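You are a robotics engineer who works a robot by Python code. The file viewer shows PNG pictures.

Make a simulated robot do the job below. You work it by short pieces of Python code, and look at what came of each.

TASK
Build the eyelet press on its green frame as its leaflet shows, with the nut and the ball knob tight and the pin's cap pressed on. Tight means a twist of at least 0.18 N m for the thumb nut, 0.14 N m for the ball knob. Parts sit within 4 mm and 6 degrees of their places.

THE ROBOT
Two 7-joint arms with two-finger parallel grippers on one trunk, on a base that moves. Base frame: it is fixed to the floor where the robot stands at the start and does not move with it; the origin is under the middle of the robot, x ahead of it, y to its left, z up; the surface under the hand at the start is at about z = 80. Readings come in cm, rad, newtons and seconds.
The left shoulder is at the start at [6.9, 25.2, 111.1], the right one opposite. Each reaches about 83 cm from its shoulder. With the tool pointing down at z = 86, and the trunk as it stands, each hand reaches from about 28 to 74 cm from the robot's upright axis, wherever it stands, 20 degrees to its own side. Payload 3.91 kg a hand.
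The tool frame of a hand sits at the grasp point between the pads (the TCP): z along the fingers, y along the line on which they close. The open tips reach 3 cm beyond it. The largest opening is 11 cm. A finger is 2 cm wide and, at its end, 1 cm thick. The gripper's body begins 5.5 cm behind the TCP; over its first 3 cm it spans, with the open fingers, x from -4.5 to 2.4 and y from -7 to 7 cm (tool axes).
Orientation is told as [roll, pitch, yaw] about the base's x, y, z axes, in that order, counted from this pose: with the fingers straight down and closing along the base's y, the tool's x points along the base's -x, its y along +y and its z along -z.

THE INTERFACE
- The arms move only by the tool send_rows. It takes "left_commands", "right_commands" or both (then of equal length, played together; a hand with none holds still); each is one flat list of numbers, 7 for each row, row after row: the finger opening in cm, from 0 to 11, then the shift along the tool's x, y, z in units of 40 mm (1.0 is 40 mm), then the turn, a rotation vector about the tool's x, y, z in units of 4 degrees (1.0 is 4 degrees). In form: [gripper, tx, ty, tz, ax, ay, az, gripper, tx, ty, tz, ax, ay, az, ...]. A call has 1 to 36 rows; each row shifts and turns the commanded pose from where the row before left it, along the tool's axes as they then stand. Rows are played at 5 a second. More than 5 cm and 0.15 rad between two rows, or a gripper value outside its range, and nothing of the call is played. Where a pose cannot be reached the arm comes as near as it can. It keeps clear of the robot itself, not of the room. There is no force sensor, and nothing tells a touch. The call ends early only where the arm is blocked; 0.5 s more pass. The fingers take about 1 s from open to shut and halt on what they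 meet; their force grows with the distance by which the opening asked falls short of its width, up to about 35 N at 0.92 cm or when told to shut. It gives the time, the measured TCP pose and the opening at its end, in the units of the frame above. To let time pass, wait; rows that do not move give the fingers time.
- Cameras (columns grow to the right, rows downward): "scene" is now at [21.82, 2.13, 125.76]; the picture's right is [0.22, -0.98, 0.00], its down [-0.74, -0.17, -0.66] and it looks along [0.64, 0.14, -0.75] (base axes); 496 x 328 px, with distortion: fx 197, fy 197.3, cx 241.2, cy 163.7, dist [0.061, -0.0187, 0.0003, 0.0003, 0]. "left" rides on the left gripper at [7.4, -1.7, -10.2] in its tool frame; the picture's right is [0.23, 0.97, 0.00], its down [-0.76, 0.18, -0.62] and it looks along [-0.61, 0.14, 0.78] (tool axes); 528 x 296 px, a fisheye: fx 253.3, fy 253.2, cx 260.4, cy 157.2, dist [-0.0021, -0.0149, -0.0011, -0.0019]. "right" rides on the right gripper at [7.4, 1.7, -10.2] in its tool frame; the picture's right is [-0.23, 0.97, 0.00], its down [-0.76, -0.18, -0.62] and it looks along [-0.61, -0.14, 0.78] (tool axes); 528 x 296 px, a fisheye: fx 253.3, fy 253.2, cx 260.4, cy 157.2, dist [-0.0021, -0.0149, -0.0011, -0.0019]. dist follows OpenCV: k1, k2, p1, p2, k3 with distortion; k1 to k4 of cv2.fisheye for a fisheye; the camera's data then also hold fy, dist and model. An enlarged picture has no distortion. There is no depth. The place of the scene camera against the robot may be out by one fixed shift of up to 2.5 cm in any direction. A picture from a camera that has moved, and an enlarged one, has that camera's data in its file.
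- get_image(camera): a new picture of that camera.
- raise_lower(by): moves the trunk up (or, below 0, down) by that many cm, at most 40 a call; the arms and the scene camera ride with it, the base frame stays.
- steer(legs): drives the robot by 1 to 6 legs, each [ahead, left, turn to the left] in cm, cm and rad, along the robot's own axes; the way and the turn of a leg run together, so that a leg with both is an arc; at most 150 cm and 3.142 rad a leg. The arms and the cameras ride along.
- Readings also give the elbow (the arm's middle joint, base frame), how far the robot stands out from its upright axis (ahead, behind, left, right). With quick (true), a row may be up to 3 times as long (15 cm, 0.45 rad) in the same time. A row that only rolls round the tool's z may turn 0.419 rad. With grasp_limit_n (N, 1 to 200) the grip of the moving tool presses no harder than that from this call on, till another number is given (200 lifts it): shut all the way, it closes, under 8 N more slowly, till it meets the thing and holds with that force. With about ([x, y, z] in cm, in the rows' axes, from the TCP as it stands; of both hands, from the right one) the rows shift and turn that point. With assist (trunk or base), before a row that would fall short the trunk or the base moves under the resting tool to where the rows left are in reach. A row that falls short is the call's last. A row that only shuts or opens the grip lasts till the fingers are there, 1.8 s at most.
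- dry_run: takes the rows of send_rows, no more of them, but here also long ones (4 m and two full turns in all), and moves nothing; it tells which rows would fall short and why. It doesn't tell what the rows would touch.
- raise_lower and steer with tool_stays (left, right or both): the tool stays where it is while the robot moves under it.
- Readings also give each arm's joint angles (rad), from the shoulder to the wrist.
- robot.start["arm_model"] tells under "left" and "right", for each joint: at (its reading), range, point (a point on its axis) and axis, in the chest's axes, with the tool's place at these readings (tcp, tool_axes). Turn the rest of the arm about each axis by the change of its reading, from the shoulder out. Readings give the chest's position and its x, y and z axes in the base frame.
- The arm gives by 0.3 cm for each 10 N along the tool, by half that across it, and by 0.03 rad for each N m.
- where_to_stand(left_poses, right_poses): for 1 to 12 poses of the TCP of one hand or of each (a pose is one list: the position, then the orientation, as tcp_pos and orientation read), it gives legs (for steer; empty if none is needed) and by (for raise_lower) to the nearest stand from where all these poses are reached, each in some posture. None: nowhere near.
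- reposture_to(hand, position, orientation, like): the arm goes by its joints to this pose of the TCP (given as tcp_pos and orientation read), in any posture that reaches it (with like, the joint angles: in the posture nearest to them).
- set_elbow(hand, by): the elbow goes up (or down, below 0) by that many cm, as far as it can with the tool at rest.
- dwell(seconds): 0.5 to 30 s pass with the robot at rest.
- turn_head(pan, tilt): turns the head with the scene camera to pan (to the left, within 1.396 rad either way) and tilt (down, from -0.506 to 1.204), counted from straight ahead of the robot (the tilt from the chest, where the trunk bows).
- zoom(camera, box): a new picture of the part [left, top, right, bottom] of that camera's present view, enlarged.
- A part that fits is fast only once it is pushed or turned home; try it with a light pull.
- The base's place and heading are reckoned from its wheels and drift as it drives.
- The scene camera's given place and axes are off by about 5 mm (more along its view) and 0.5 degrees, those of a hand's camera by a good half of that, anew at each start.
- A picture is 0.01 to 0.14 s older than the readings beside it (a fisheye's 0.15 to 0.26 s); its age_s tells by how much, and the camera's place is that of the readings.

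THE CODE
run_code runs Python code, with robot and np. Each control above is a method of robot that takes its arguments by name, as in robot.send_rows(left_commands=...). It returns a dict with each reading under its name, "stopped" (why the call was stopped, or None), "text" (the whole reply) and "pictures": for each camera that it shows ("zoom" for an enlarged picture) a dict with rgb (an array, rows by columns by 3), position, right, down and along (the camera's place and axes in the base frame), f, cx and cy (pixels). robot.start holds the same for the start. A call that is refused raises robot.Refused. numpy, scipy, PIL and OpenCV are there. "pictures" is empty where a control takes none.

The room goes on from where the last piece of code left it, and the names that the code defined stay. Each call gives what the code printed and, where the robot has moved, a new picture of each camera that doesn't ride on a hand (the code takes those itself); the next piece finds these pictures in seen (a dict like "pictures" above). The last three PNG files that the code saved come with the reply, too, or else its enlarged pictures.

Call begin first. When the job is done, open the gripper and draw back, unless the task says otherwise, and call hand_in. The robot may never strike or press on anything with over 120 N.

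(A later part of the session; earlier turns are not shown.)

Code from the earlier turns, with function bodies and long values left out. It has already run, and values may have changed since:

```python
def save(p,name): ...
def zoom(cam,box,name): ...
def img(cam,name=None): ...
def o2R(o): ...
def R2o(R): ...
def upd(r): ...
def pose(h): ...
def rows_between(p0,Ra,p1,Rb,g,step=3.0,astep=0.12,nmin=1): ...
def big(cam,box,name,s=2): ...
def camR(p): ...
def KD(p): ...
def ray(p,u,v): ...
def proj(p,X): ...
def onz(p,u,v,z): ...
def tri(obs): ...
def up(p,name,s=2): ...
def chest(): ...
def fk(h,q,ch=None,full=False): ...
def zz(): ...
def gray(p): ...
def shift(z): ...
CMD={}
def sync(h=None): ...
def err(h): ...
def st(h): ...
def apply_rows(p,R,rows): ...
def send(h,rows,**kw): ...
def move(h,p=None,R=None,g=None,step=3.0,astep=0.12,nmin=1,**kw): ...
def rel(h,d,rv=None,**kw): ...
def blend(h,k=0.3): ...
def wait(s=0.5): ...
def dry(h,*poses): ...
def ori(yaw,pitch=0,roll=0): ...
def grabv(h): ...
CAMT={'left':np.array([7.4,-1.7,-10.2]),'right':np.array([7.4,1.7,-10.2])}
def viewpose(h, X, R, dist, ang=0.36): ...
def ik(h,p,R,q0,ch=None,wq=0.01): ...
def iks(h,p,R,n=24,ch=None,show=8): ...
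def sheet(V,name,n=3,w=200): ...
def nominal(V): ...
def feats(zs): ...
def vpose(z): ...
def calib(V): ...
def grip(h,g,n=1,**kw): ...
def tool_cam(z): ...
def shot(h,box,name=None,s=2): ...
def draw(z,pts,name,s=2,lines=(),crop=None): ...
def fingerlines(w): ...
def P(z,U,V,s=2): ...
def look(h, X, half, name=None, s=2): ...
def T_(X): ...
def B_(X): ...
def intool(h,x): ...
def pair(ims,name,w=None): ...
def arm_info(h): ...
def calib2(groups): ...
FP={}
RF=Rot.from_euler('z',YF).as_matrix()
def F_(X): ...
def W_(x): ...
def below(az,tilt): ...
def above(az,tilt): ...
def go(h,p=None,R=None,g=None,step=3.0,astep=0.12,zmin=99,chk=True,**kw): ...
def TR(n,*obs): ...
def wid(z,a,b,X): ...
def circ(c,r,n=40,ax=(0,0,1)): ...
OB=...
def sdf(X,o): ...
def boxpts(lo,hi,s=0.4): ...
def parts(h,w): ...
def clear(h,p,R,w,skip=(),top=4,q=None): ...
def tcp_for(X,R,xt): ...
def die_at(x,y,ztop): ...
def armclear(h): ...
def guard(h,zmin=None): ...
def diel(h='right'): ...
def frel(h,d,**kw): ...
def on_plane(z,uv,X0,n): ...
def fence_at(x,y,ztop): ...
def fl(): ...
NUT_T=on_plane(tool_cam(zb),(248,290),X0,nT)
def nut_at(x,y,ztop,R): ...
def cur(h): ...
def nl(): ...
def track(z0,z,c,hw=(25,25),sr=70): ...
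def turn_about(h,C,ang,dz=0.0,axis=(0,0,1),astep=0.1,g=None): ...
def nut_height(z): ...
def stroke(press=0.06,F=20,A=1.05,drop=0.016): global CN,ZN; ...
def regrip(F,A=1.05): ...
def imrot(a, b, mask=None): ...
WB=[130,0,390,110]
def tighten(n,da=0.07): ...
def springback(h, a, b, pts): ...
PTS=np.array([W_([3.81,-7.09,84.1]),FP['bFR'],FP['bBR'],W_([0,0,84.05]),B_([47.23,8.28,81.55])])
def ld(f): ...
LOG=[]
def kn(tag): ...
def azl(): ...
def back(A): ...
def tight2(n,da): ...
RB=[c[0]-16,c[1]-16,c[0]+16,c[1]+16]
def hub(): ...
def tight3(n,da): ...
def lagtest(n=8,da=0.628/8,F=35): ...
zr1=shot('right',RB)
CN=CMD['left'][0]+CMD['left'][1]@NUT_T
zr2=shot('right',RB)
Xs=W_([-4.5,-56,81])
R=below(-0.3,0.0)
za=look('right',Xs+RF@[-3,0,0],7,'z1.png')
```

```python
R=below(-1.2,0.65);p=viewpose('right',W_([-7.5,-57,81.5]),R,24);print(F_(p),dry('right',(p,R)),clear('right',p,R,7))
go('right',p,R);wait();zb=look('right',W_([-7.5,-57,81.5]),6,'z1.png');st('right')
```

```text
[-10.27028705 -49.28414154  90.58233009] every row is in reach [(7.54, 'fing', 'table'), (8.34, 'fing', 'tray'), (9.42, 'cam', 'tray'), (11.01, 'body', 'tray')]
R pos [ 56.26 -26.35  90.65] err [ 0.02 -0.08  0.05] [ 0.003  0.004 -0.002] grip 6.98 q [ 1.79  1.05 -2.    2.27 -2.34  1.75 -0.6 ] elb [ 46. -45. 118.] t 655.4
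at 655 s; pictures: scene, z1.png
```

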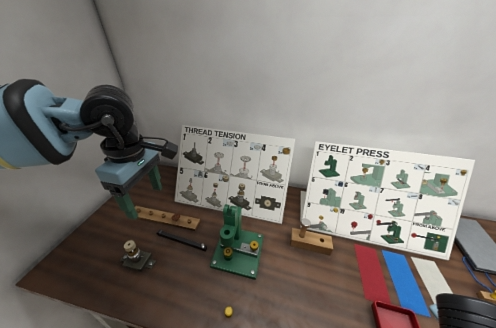

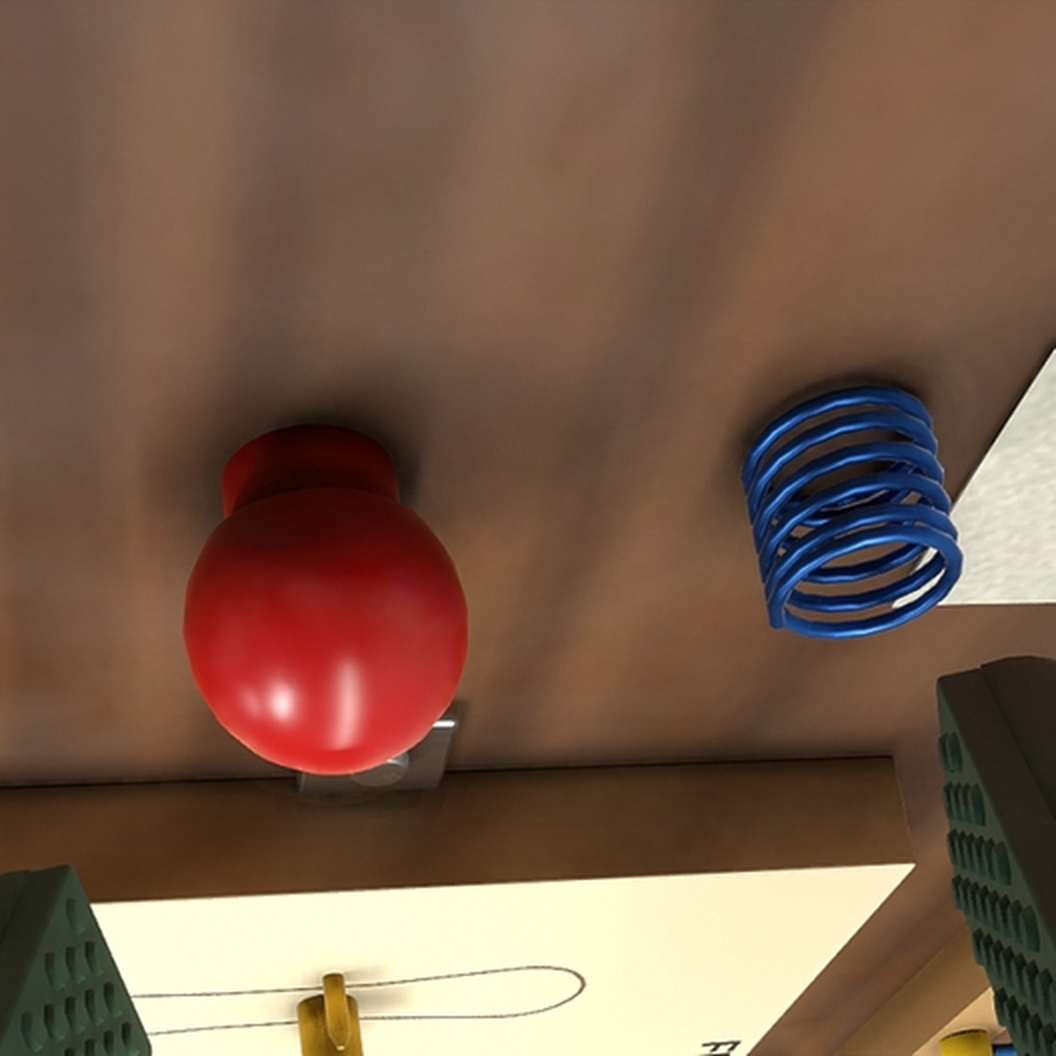

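```python
TR('spring',(za,(671,842)),(zb,(866,584)));TR('ball',(za,(386,486)),(zb,(326,627)))
print('spring d',wid(za,(594,835),(749,838),FP['spring']),'ball d',wid(za,(260,484),(513,488),FP['ball']),wid(zb,(183,622),(469,630),FP['ball']),'neck',wid(zb,(222,478),(399,472),FP['ball']-[0,0,2.3]))
print(F_(onz(*P(zb,310,475),80.05)),F_(onz(*P(zb,838,445),80.1)))
OB['ball']=('c',list(F_(FP['ball'])[:2]),1.7,80,84.3);OB['frog']=('b',[-22,-95,80],[1,-62,82.5])
Rsp=below(-0.15,0);pg=np.r_[FP['spring'][:2],80.65+3]
print(clear('right',pg,Rsp,3.6,skip=('table',)),dry('right',(pg+[0,0,8],Rsp),(pg,Rsp),(pg+[0,0,20],Rsp),(W_([-6,-10,104]),below(0,0)),(W_([0,0,97]),below(0,0))))
go('right',pg+[0,0,8],Rsp,g=3.6);go('right',pg+[0,0,2],step=1.5);wait();st('right')
z=look('right',FP['spring'],3);draw(z,[FP['spring']],'z1.png',s=1.5,lines=[circ(FP['spring'],1.2),circ(np.r_[FP['spring'][:2],80.15],1.2)])
```

```text
spring [ -3.32 -56.04  82.17] [0.015, 0.015]
ball [-10.04 -56.89  82.1 ] [0.004, 0.004]
spring d 2.4324088388628717 ball d 3.4661300365423147 3.4587722082229675 neck 2.2108958418322104
[-10.03486912 -56.73899061  80.05      ] [ -3.29391331 -56.07206925  80.1       ]
[(2.52, 'fing', 'frog'), (3.72, 'fing', 'ball'), (5.42, 'body', 'ball'), (6.65, 'body', 'frog')] every row is in reach
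R pos [ 64.43 -31.24  85.83] err [0.02 0.17 0.13] [-0.     0.001 -0.001] grip 3.58 q [ 1.82  1.19 -1.97  1.7  -1.66  1.11 -2.44] elb [ 42. -48. 119.] t 661.4
at 661 s; pictures: scene, z1.png
```

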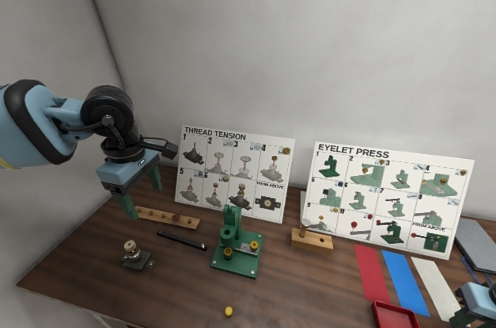

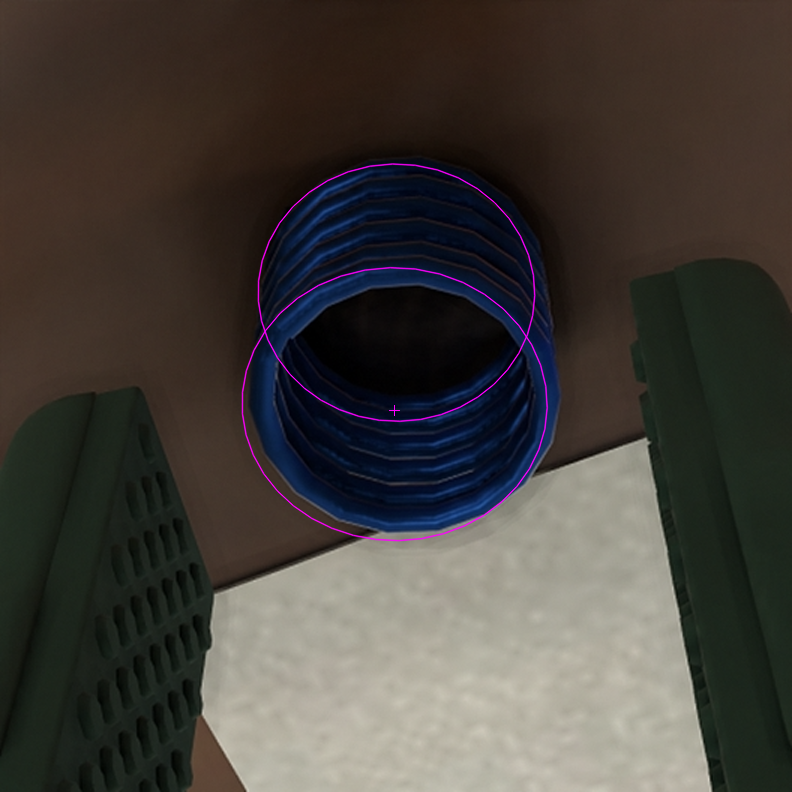

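```python
move('right',pg+RF@[-0.03,0.1,-0.05],step=0.6);wait();print(grip('right',0,2,grasp_limit_n=10));wait();st('right')
pgr=cur('right')
rel('right',[0,0,6],step=1);wait();za=look('right',intool('right',[0,0,2.4]),2.5)
go('right',CMD['right'][0]+[0,0,14]);go('right',W_([-6,-12,104]),below(0,0));go('right',W_([0,0,104]));go('right',W_([0,0,97.1]),step=1.2);wait();st('right')
zb=look('right',W_([0,0,94]),2.8);draw(zb,[],'z1.png',lines=[circ(W_([0,0,92.98]),0.8),circ(W_([0,0,92.98]),1.88)]);save(za,'z2.png')
```

```text
2.38
R pos [ 64.3  -31.43  83.57] err [-0.05 -0.05 -0.03] [-0.     0.001 -0.001] grip 2.38 q [ 1.77  1.16 -1.98  1.67 -1.68  1.06 -2.44] elb [ 43. -47. 118.] t 665.0
R pos [56.5  24.04 97.09] err [ 0.06 -0.04  0.  ] [-0.    -0.001  0.   ] grip 2.38 q [ 1.92 -0.2  -1.78  1.11 -1.45  1.4  -1.84] elb [ 51.  -6. 121.] t 676.6
at 677 s; pictures: scene, z1.png, z2.png
```

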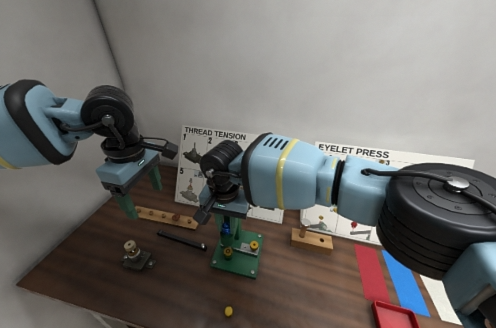

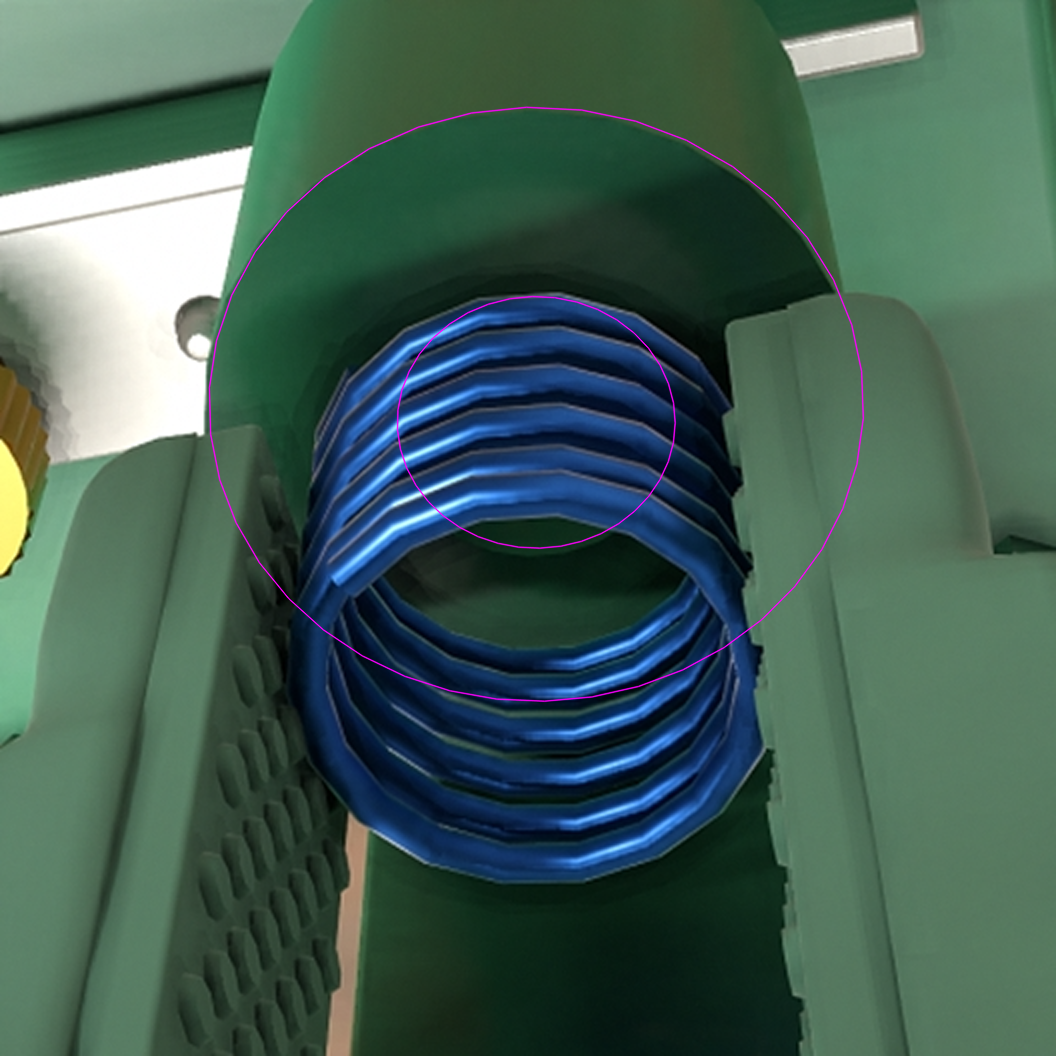

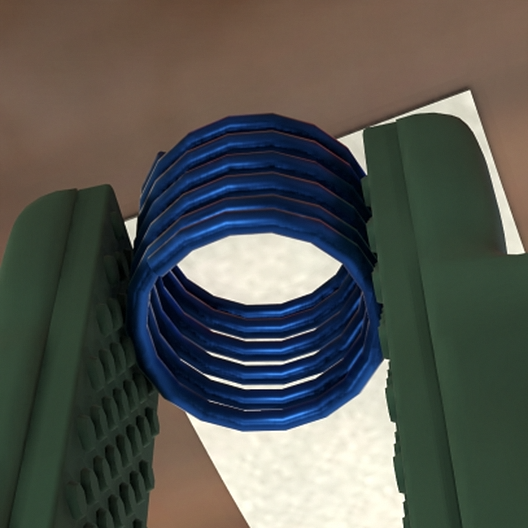

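```python
d=F_(onz(*P(zb,528,677),cur('right')[0][2]-(pgr[0][2]-82.15)));print(d)
frel('right',[-d[0],-d[1],0]);zt=92.98+(pgr[0][2]-80.05);print(zt)
move('right',np.r_[CMD['right'][0][:2],zt],step=0.2);wait();st('right')
za=look('right',W_([0,0,94]),2.8)
grip('right',3.4,2);rel('right',[0,0,3.5],step=0.7);wait()
zb=look('right',W_([0,0,94]),2.8);pair([za,draw(zb,[],None,s=1,lines=[circ(W_([0,0,95.08]),1.2),circ(W_([0,0,92.98]),1.88)])],'z1.png')
```

```text
[-5.98180380e-03 -3.62444046e-02  9.56505000e+01]
96.5195
R pos [56.61 24.09 96.56] err [ 0.18 -0.03  0.04] [-0.    -0.001  0.   ] grip 2.37 q [ 1.91 -0.21 -1.78  1.1  -1.46  1.39 -1.85] elb [ 51.  -6. 121.] t 678.3
at 681 s; pictures: scene, z1.png
```

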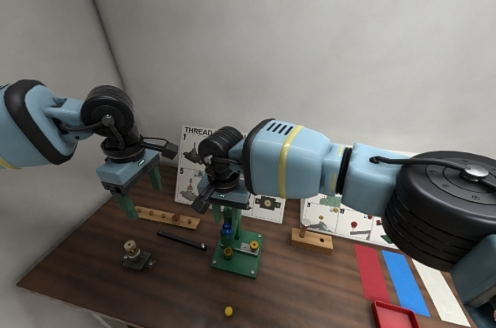

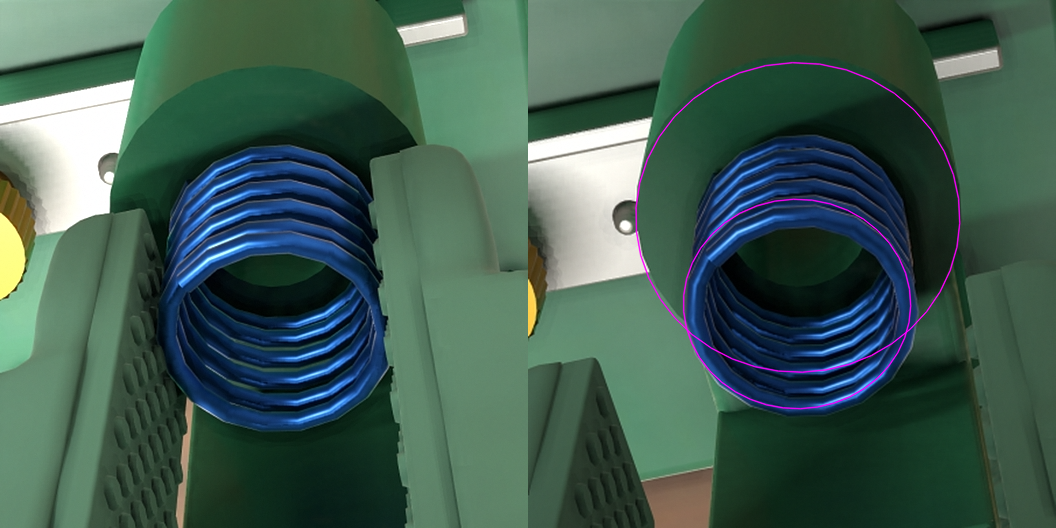

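```python
OB['spring']=('c',[0,0],1.2,93,95.2)
go('right',W_([-1,0,104]));go('right',W_([6,-21,104]),below(0,0),g=4)
pg=FP['ram']+[0,0,1.5];go('right',pg+[0,0,4],step=2);go('right',pg+[0,0,2],step=1);wait();st('right')
z=look('right',FP['ram']-[0,0,2],4);draw(z,[FP['ram']],'z1.png',s=1.5,lines=[circ(FP['ram']-[0,0,0.1],1.38),circ(FP['ram']-[0,0,1.05],1.38),circ(np.r_[FP['ram'][:2],83.6],0.78)])
```

```text
R pos [71.44  5.64 94.  ] err [ 0.07 -0.04  0.1 ] [-0.001  0.001 -0.001] grip 3.99 q [ 1.87  0.23 -1.8   1.13 -1.49  1.36 -2.25] elb [ 55. -20. 120.] t 687.0
at 687 s; pictures: scene, z1.png
```

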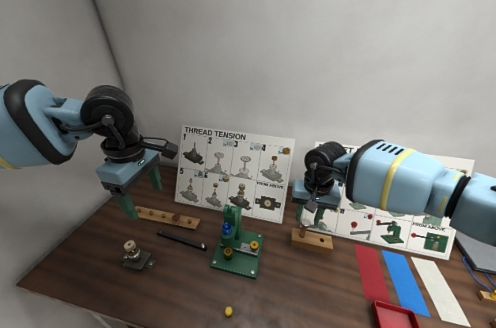

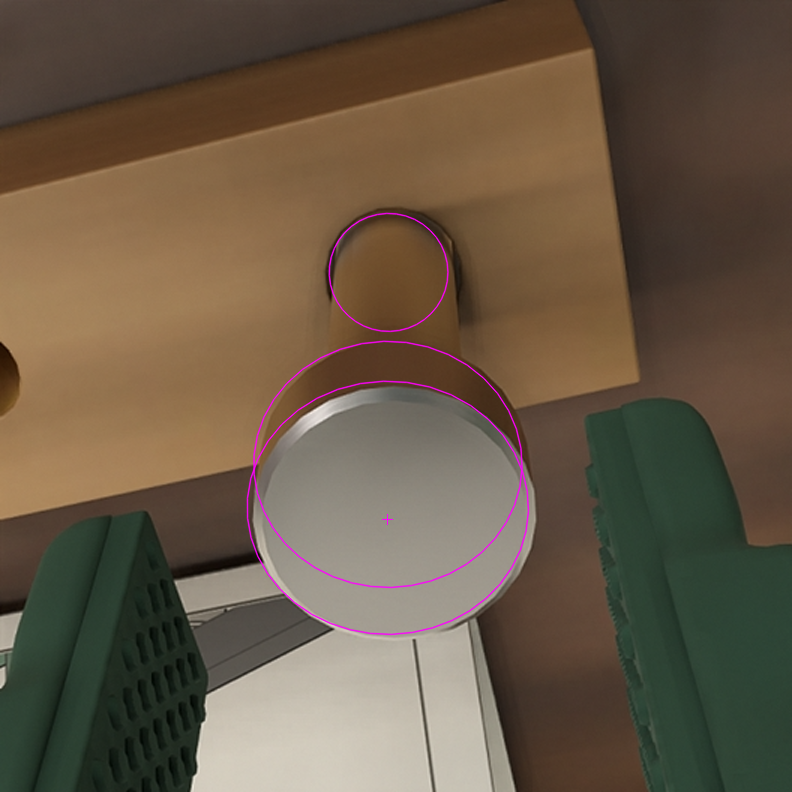

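```python
move('right',pg+RF@[0.04,0.06,0],step=0.6);wait();print(grip('right',0,2,grasp_limit_n=22));wait();st('right')
pgr=cur('right')
rel('right',[0,0,5],step=0.6);go('right',CMD['right'][0]+[0,0,13],step=2);wait();st('right')
del OB['ramstand']
za=look('right',intool('right',[0,0,6]),3.5)
R=above(-1.57,1.45);p=viewpose('left',W_([0,0,96]),R,27,ang=0.30);print(F_(p),F_(p+R@CAMT['left']),clear('left',p,R,10),dry('left',(W_([-2,20,106]),above(-1.57,0.6)),(p,R)))
go('left',W_([-2,20,106]),above(-1.57,0.6),g=9);go('left',p,R);st('left');print(armclear('left')[:2])
save(za,'z1.png')
```

```text
2.73
R pos [71.39  5.87 91.79] err [ 0.03  0.11 -0.06] [-0.001  0.001 -0.001] grip 2.73 q [ 1.83  0.22 -1.8   1.1  -1.51  1.33 -2.26] elb [ 55. -19. 118.] t 690.4
R pos [ 71.42   5.73 109.91] err [ 0.05 -0.02  0.04] [-0.     0.001 -0.001] grip 2.73 q [ 2.11  0.24 -1.69  1.13 -1.35  1.6  -2.26] elb [ 54. -20. 127.] t 695.3
[ 0.44091143 15.33254407 98.41883172] [  2.13355765  24.56784692 106.9940361 ] [(7.39, 'motor', 'tension'), (8.31, 'body', 'tension'), (8.69, 'flange', 'tension'), (8.86, 'fing', 'leaflets')] every row is in reach
L pos [53.81 39.32 98.43] err [0.03 0.08 0.01] [-0.001  0.001 -0.002] grip 8.94 q [ 1.31  1.09 -1.35  1.41 -0.23  1.23 -1.88] elb [ 21.  58. 111.] t 699.7
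[(6.5, 'elbow', 'wall'), (7.9, 'forearm', 'wall')]
at 700 s; pictures: scene, z1.png
```

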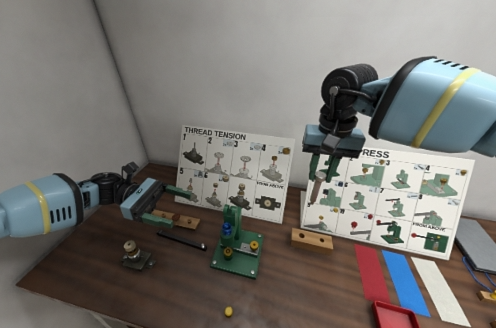

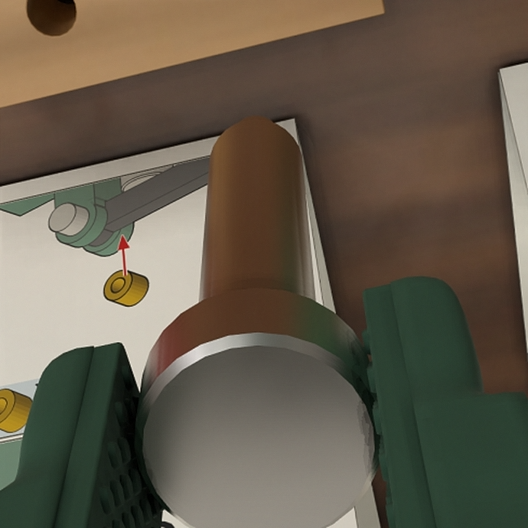

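```python
go('right',W_([-1,-10,110.5]));go('right',W_([0,0,110.5]),step=2);go('right',W_([0,0,108.2]),step=1);wait();st('right')
def rl():
    p,R=cur('right');a=R[:,2];t=p+R@[0,0,1.5];return [circ(t+a*d,r,ax=a) for d,r in ((0.1,1.38),(1.0,1.38),(8.5,0.78),(10.2,0.3))]+[circ(W_([0,0,95.1]),1.2),circ(W_([0,0,92.98]),1.88),W_([0,0,92])+np.outer([0,15],[0,0,1])]
za=look('right',W_([0,0,98]),3.5);draw(za,[],'z1.png',lines=rl())
zb=look('left',W_([0,0,99.5]),7.5);draw(zb,[],'z2.png',lines=rl())
```

```text
R pos [ 56.44  24.09 108.29] err [ 0.02 -0.01  0.07] [ 0.     0.001 -0.   ] grip 2.73 q [ 2.12 -0.2  -1.69  1.09 -1.3   1.54 -1.87] elb [ 51.  -6. 128.] t 704.3
at 704 s; pictures: scene, z1.png, z2.png
```

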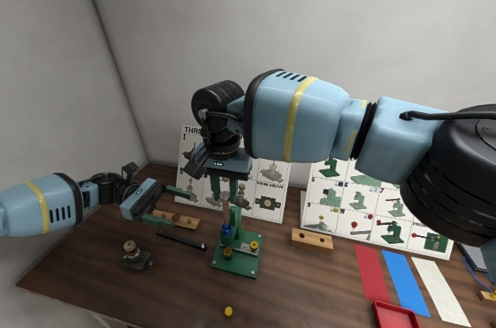

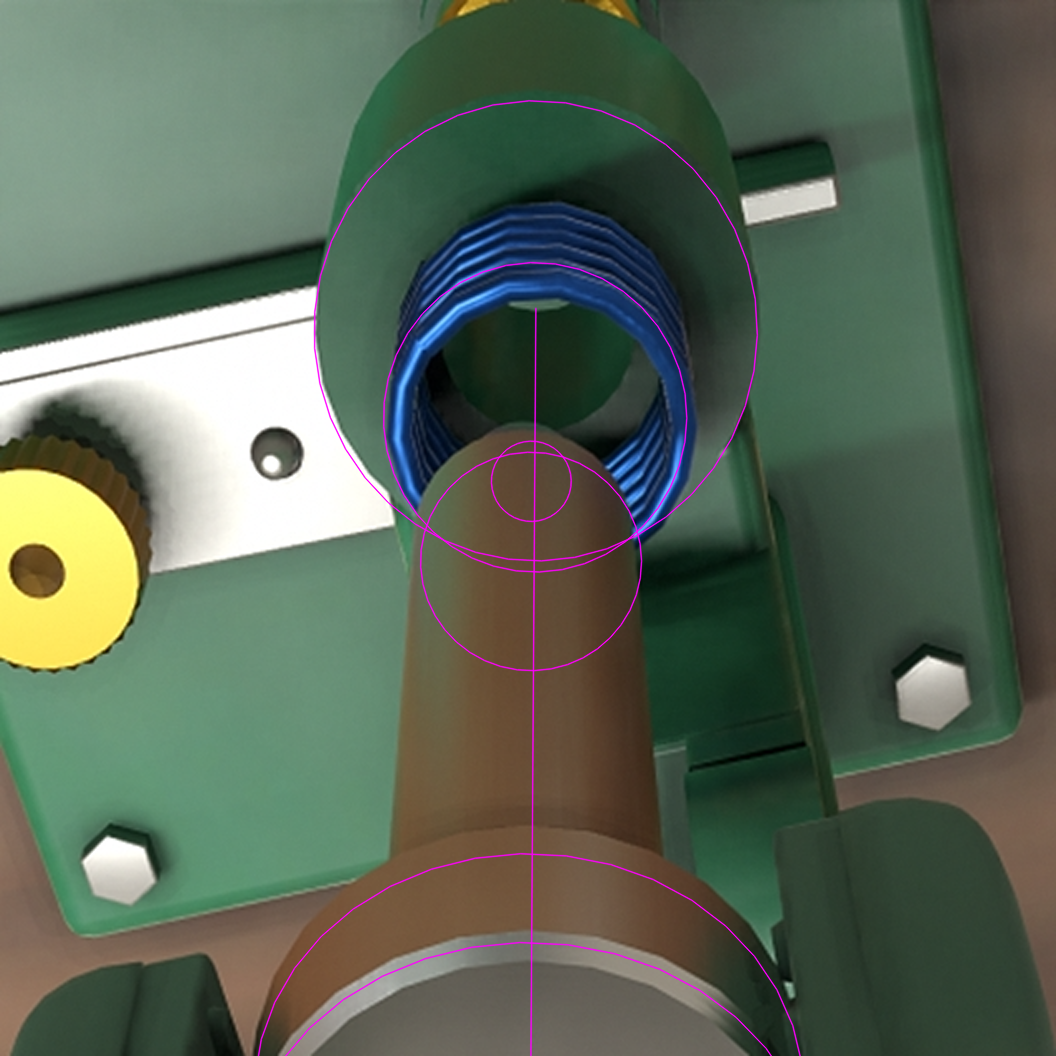

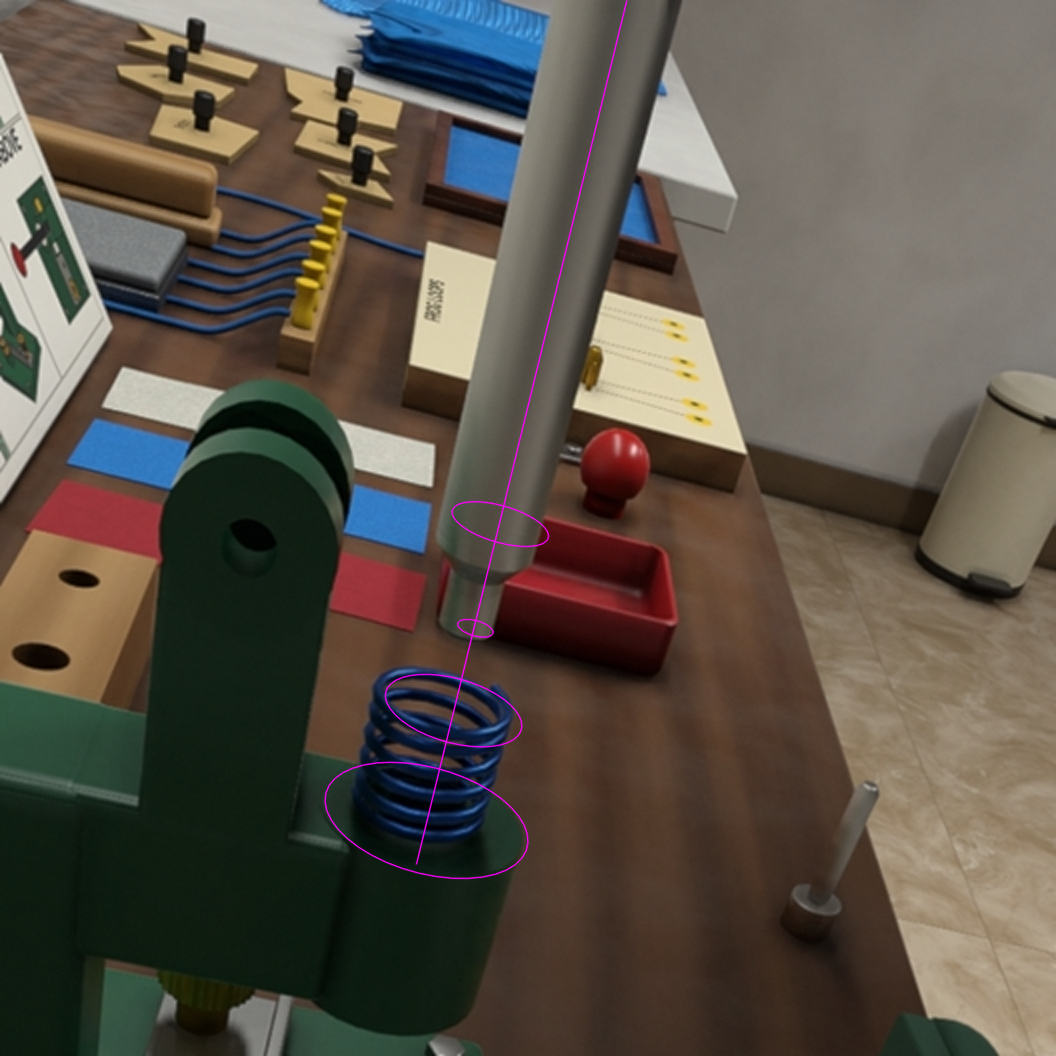

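```python
frel('right',[0,0.04,-3.5],step=0.6);frel('right',[0,0,-2.4],step=0.25);wait();st('right')
za=look('right',W_([0,0,95.5]),3);zb=look('left',W_([0,0,95]),4.5);pair([za,zb],'z1.png')
```

```text
R pos [ 56.39  24.11 102.27] err [-0.02 -0.03 -0.05] [ 0.     0.001 -0.   ] grip 2.73 q [ 2.03 -0.2  -1.75  1.12 -1.36  1.45 -1.85] elb [ 51.  -6. 125.] t 708.9
at 709 s; pictures: scene, z1.png
```

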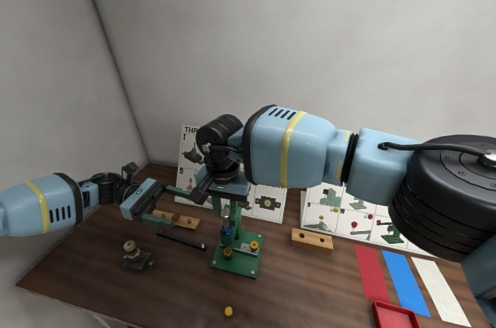

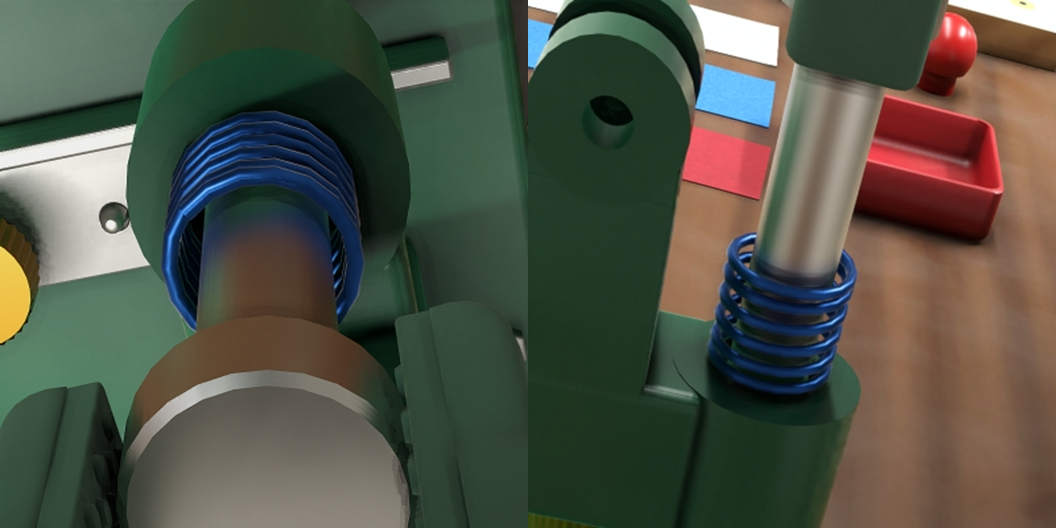

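```python
frel('right',[0,0,-2.3],step=0.3);st('right');frel('right',[0,0,-2.2],step=0.3);wait();st('right')
za=look('left',W_([0,0,95]),4.5)
grip('right',3.8,2);rel('right',[0,0,5],step=0.8);wait()
zb=look('left',W_([1,0,95]),4.5,'z2.png');zc=look('right',W_([1,0,96]),3.5,'z3.png');save(za,'z1.png')
```

```text
R pos [ 56.5   24.27 100.2 ] err [0.09 0.13 0.18] [ 0.     0.001 -0.   ] grip 2.73 q [ 1.99 -0.2  -1.77  1.12 -1.39  1.42 -1.85] elb [ 51.  -6. 123.] t 711.0
R pos [56.44 24.19 98.07] err [0.03 0.05 0.25] [ 0.     0.001 -0.   ] grip 2.73 q [ 1.96 -0.2  -1.79  1.11 -1.41  1.39 -1.85] elb [ 51.  -6. 122.] t 713.4
at 717 s; pictures: scene, z2.png, z3.png, z1.png
```

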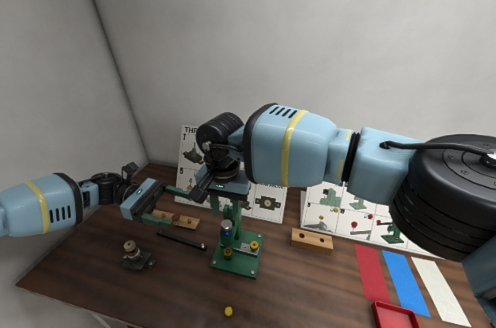

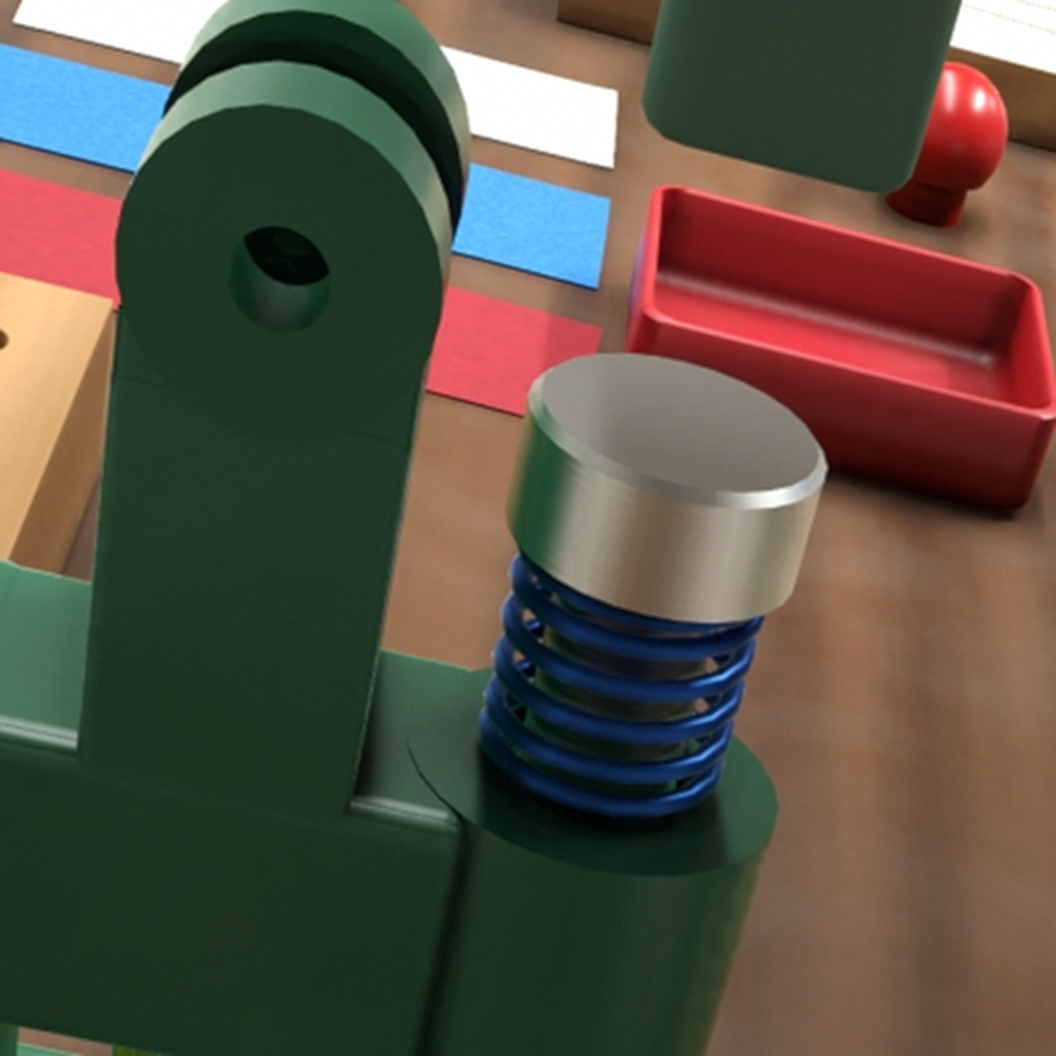

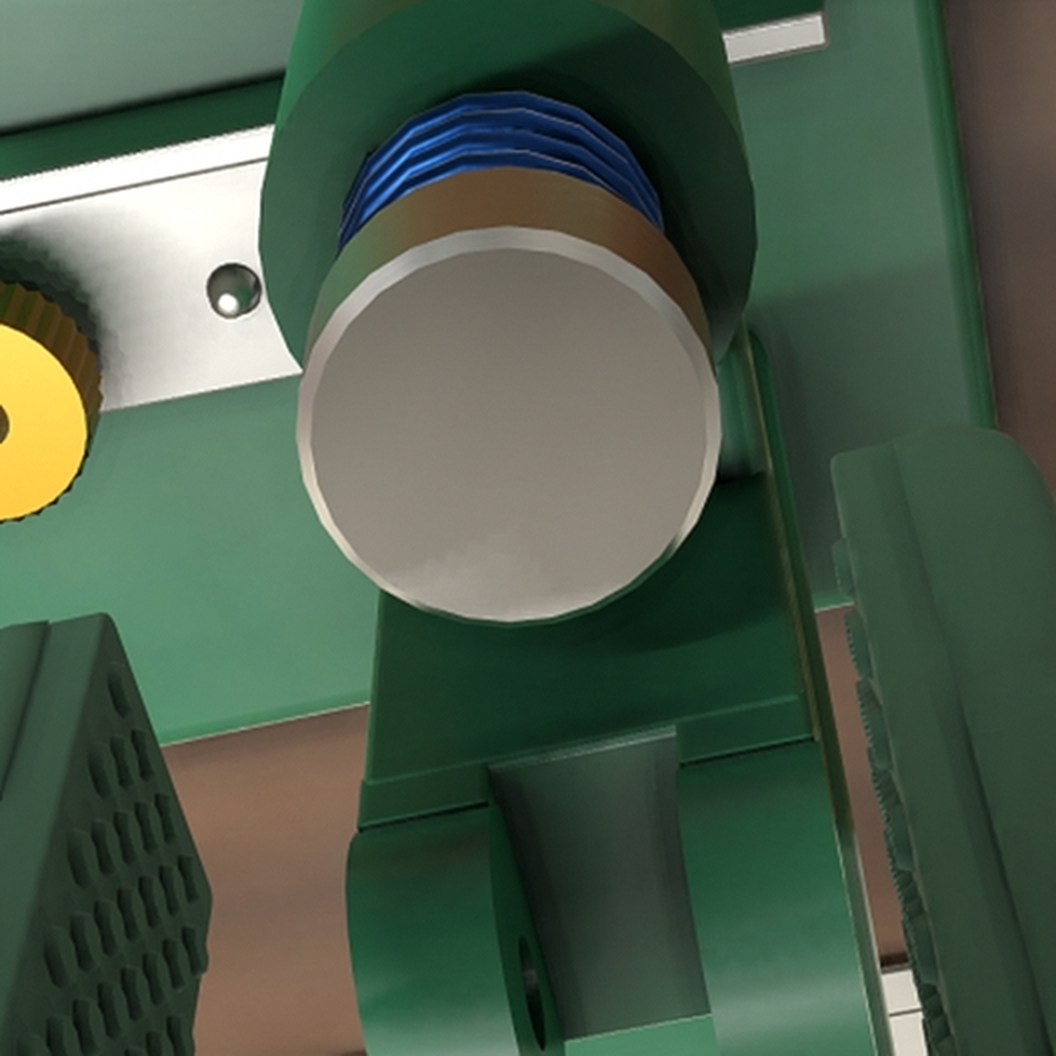

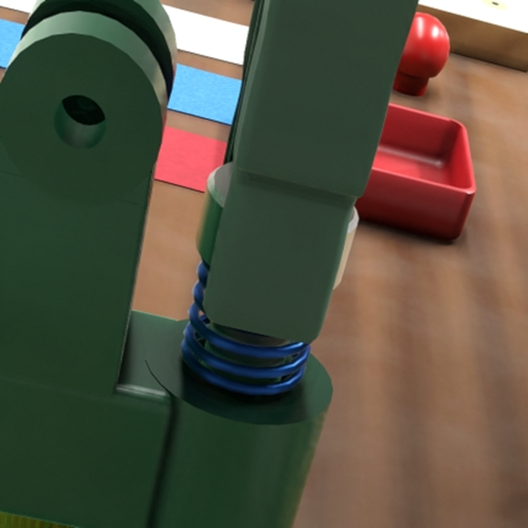

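```python
TR('ramtop',(zb,(677,422)),(zc,(508,432)))
print('pivL',F_(on_plane(zb,((280+.5)/2-.5,(279+.5)/2-.5),W_([0,1.7,0]),RF[:,1])))
OB['ram']=('c',[0,0],1.4,85.5,96.5)
go('right',W_([-2,-6,106]));
Xp=W_([-15.8,-21,82.5])
R=below(-0.5,0.1);go('right',viewpose('right',Xp,R,25),R,g=7);wait();pa=look('right',Xp,4)
R=above(1.2,1.15);p=viewpose('right',Xp,R,25);print(F_(p),dry('right',(p,R)),clear('right',p,R,7))
go('right',p,R);wait();pb=look('right',Xp,4);pair([pa,pb],'z1.png');st('right')
go('left',W_([-1,20,104]),above(-1.57,0.5))
Xl=W_([1,17.5,80.8])
R=below(1.57,0.0);p=viewpose('left',Xl,R,28,ang=0.3);go('left',p,R);wait();la=look('left',Xl,9.5,'z2.png');st('left')
```

```text
ramtop [1.000e-02 5.000e-02 9.652e+01] [0.103, 0.103]
pivL [ 3.65906484  1.7        97.64589505]
[-19.66259866 -31.74552272  89.11906905] every row is in reach [(4.77, 'fing', 'tray'), (6.93, 'fing', 'table'), (7.2, 'body', 'tray'), (7.41, 'motor', 'table')]
R pos [ 43.58 -10.98  89.13] err [ 0.06 -0.02  0.02] [ 0.003 -0.003  0.001] grip 7.03 q [ 0.47  1.39 -1.06  2.32 -0.47  0.13 -1.98] elb [ 31. -53. 113.] t 726.3
L pos [54.62 40.66 97.29] err [ 0.04 -0.05  0.02] [-0.     0.002  0.004] grip 8.94 q [ 1.89  0.93 -1.71  1.78 -1.6   1.44 -0.72] elb [ 28.  56. 121.] t 730.7
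at 731 s; pictures: scene, z1.png, z2.png
```

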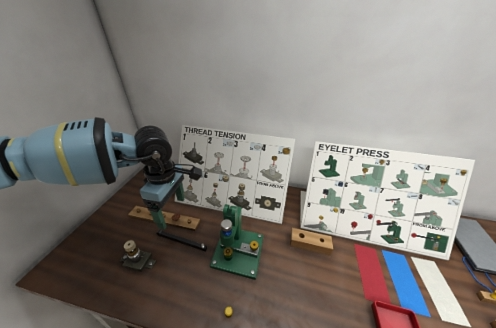

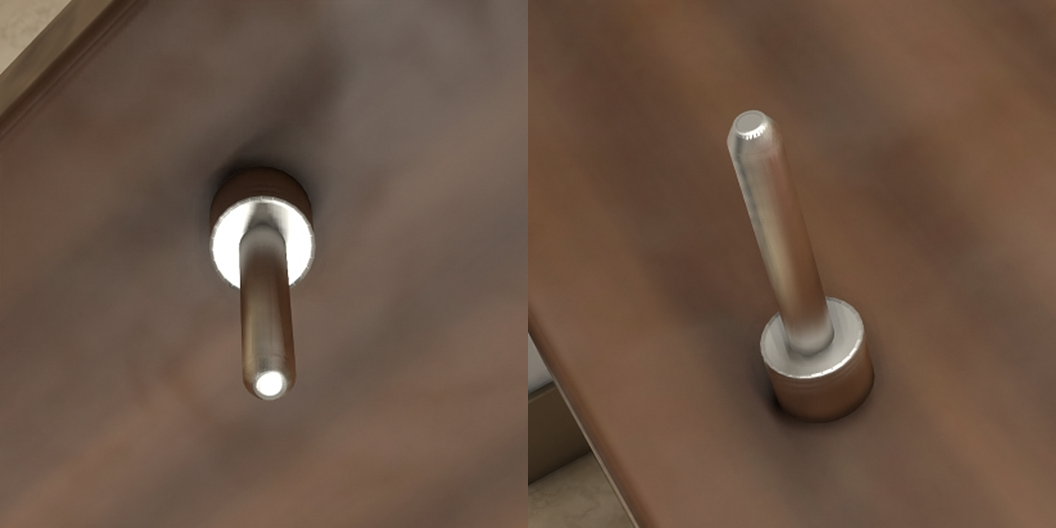

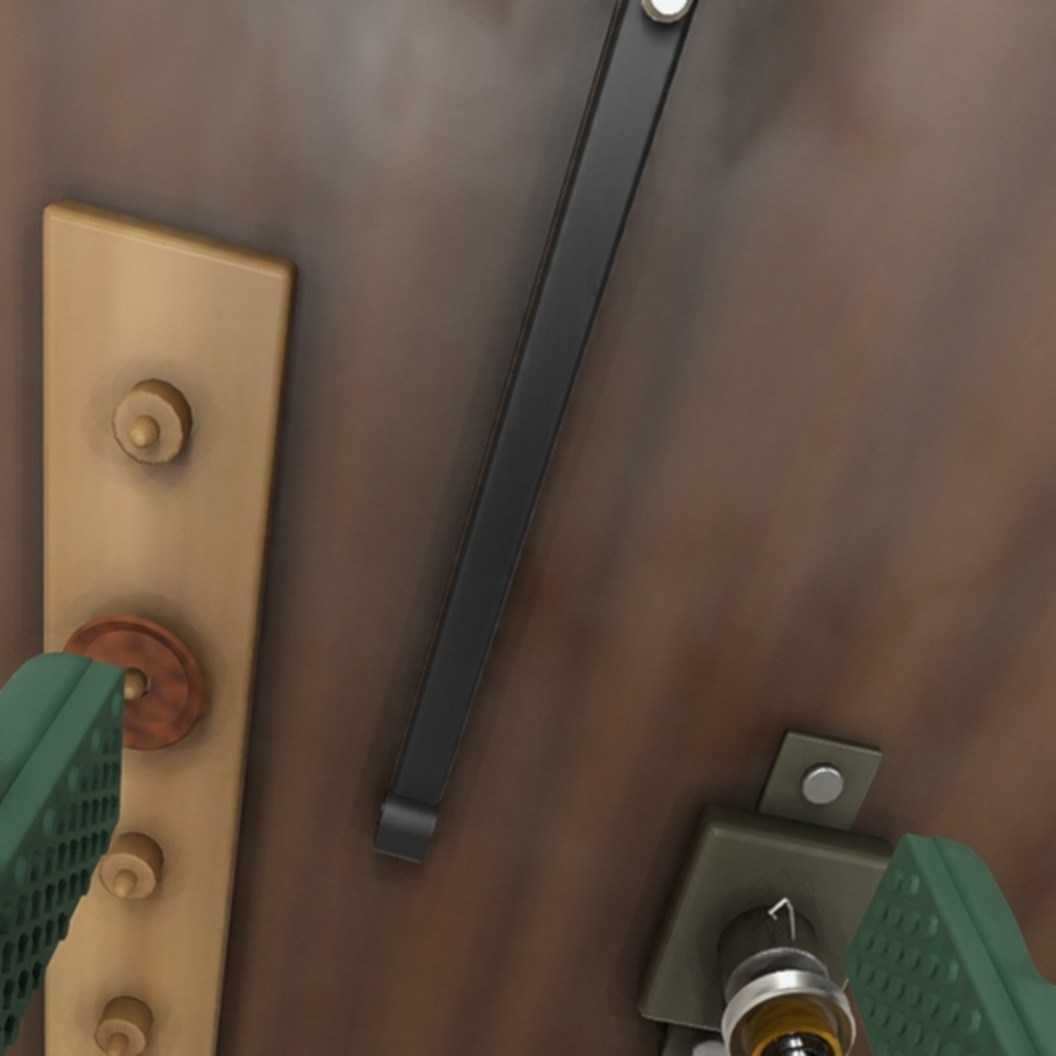

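```python
def TR1(n,*obs):
    X,e=tri([(z,*uv) for z,uv in obs]);FP[n]=X;print(n,np.round(F_(X),2),e);return X
TR1('pintip',(pa,(269,384)),(pb,(750-528,124)));TR1('pinhead',(pa,(262,244)),(pb,(812-528,337)))
def wid1(z,a,b,X):
    o,d1=ray(z,*a);o,d2=ray(z,*b);return 2*np.linalg.norm(X-o)*np.sin(np.arccos(d1@d2)/2)
print('head d',wid1(pa,(209,245),(316,243),FP['pinhead']),'shaft',wid1(pa,(242,360),(296,360),FP['pintip']-[0,0,0.7]))
go('right',W_([-14,-42,102]),above(1.4,1.2))
la=look('left',Xl+RF@[0,-1.5,0],12)
R=below(0.25,0.55);p=viewpose('left',W_([1,17,81]),R,27,ang=0.33);print(F_(p),clear('left',p,R,9),dry('left',(p,R)))
go('left',p,R);wait();lb=look('left',W_([1,17,81]),10.5,'z2.png');up(la,'z1.png')
```

```text
pintip [-15.87 -21.08  85.67] [0.042, 0.042]
pinhead [-15.88 -21.05  81.19] [0.022, 0.022]
head d 1.7971683959472267 shaft 0.8078771742375869
[-7.70847231 14.30870255 93.32042924] [(4.49, 'fing', 'tension'), (8.13, 'fing', 'head'), (8.58, 'fing', 'arm'), (8.6, 'fing', 'ram')] every row is in reach
at 736 s; pictures: scene, z2.png, z1.png
```

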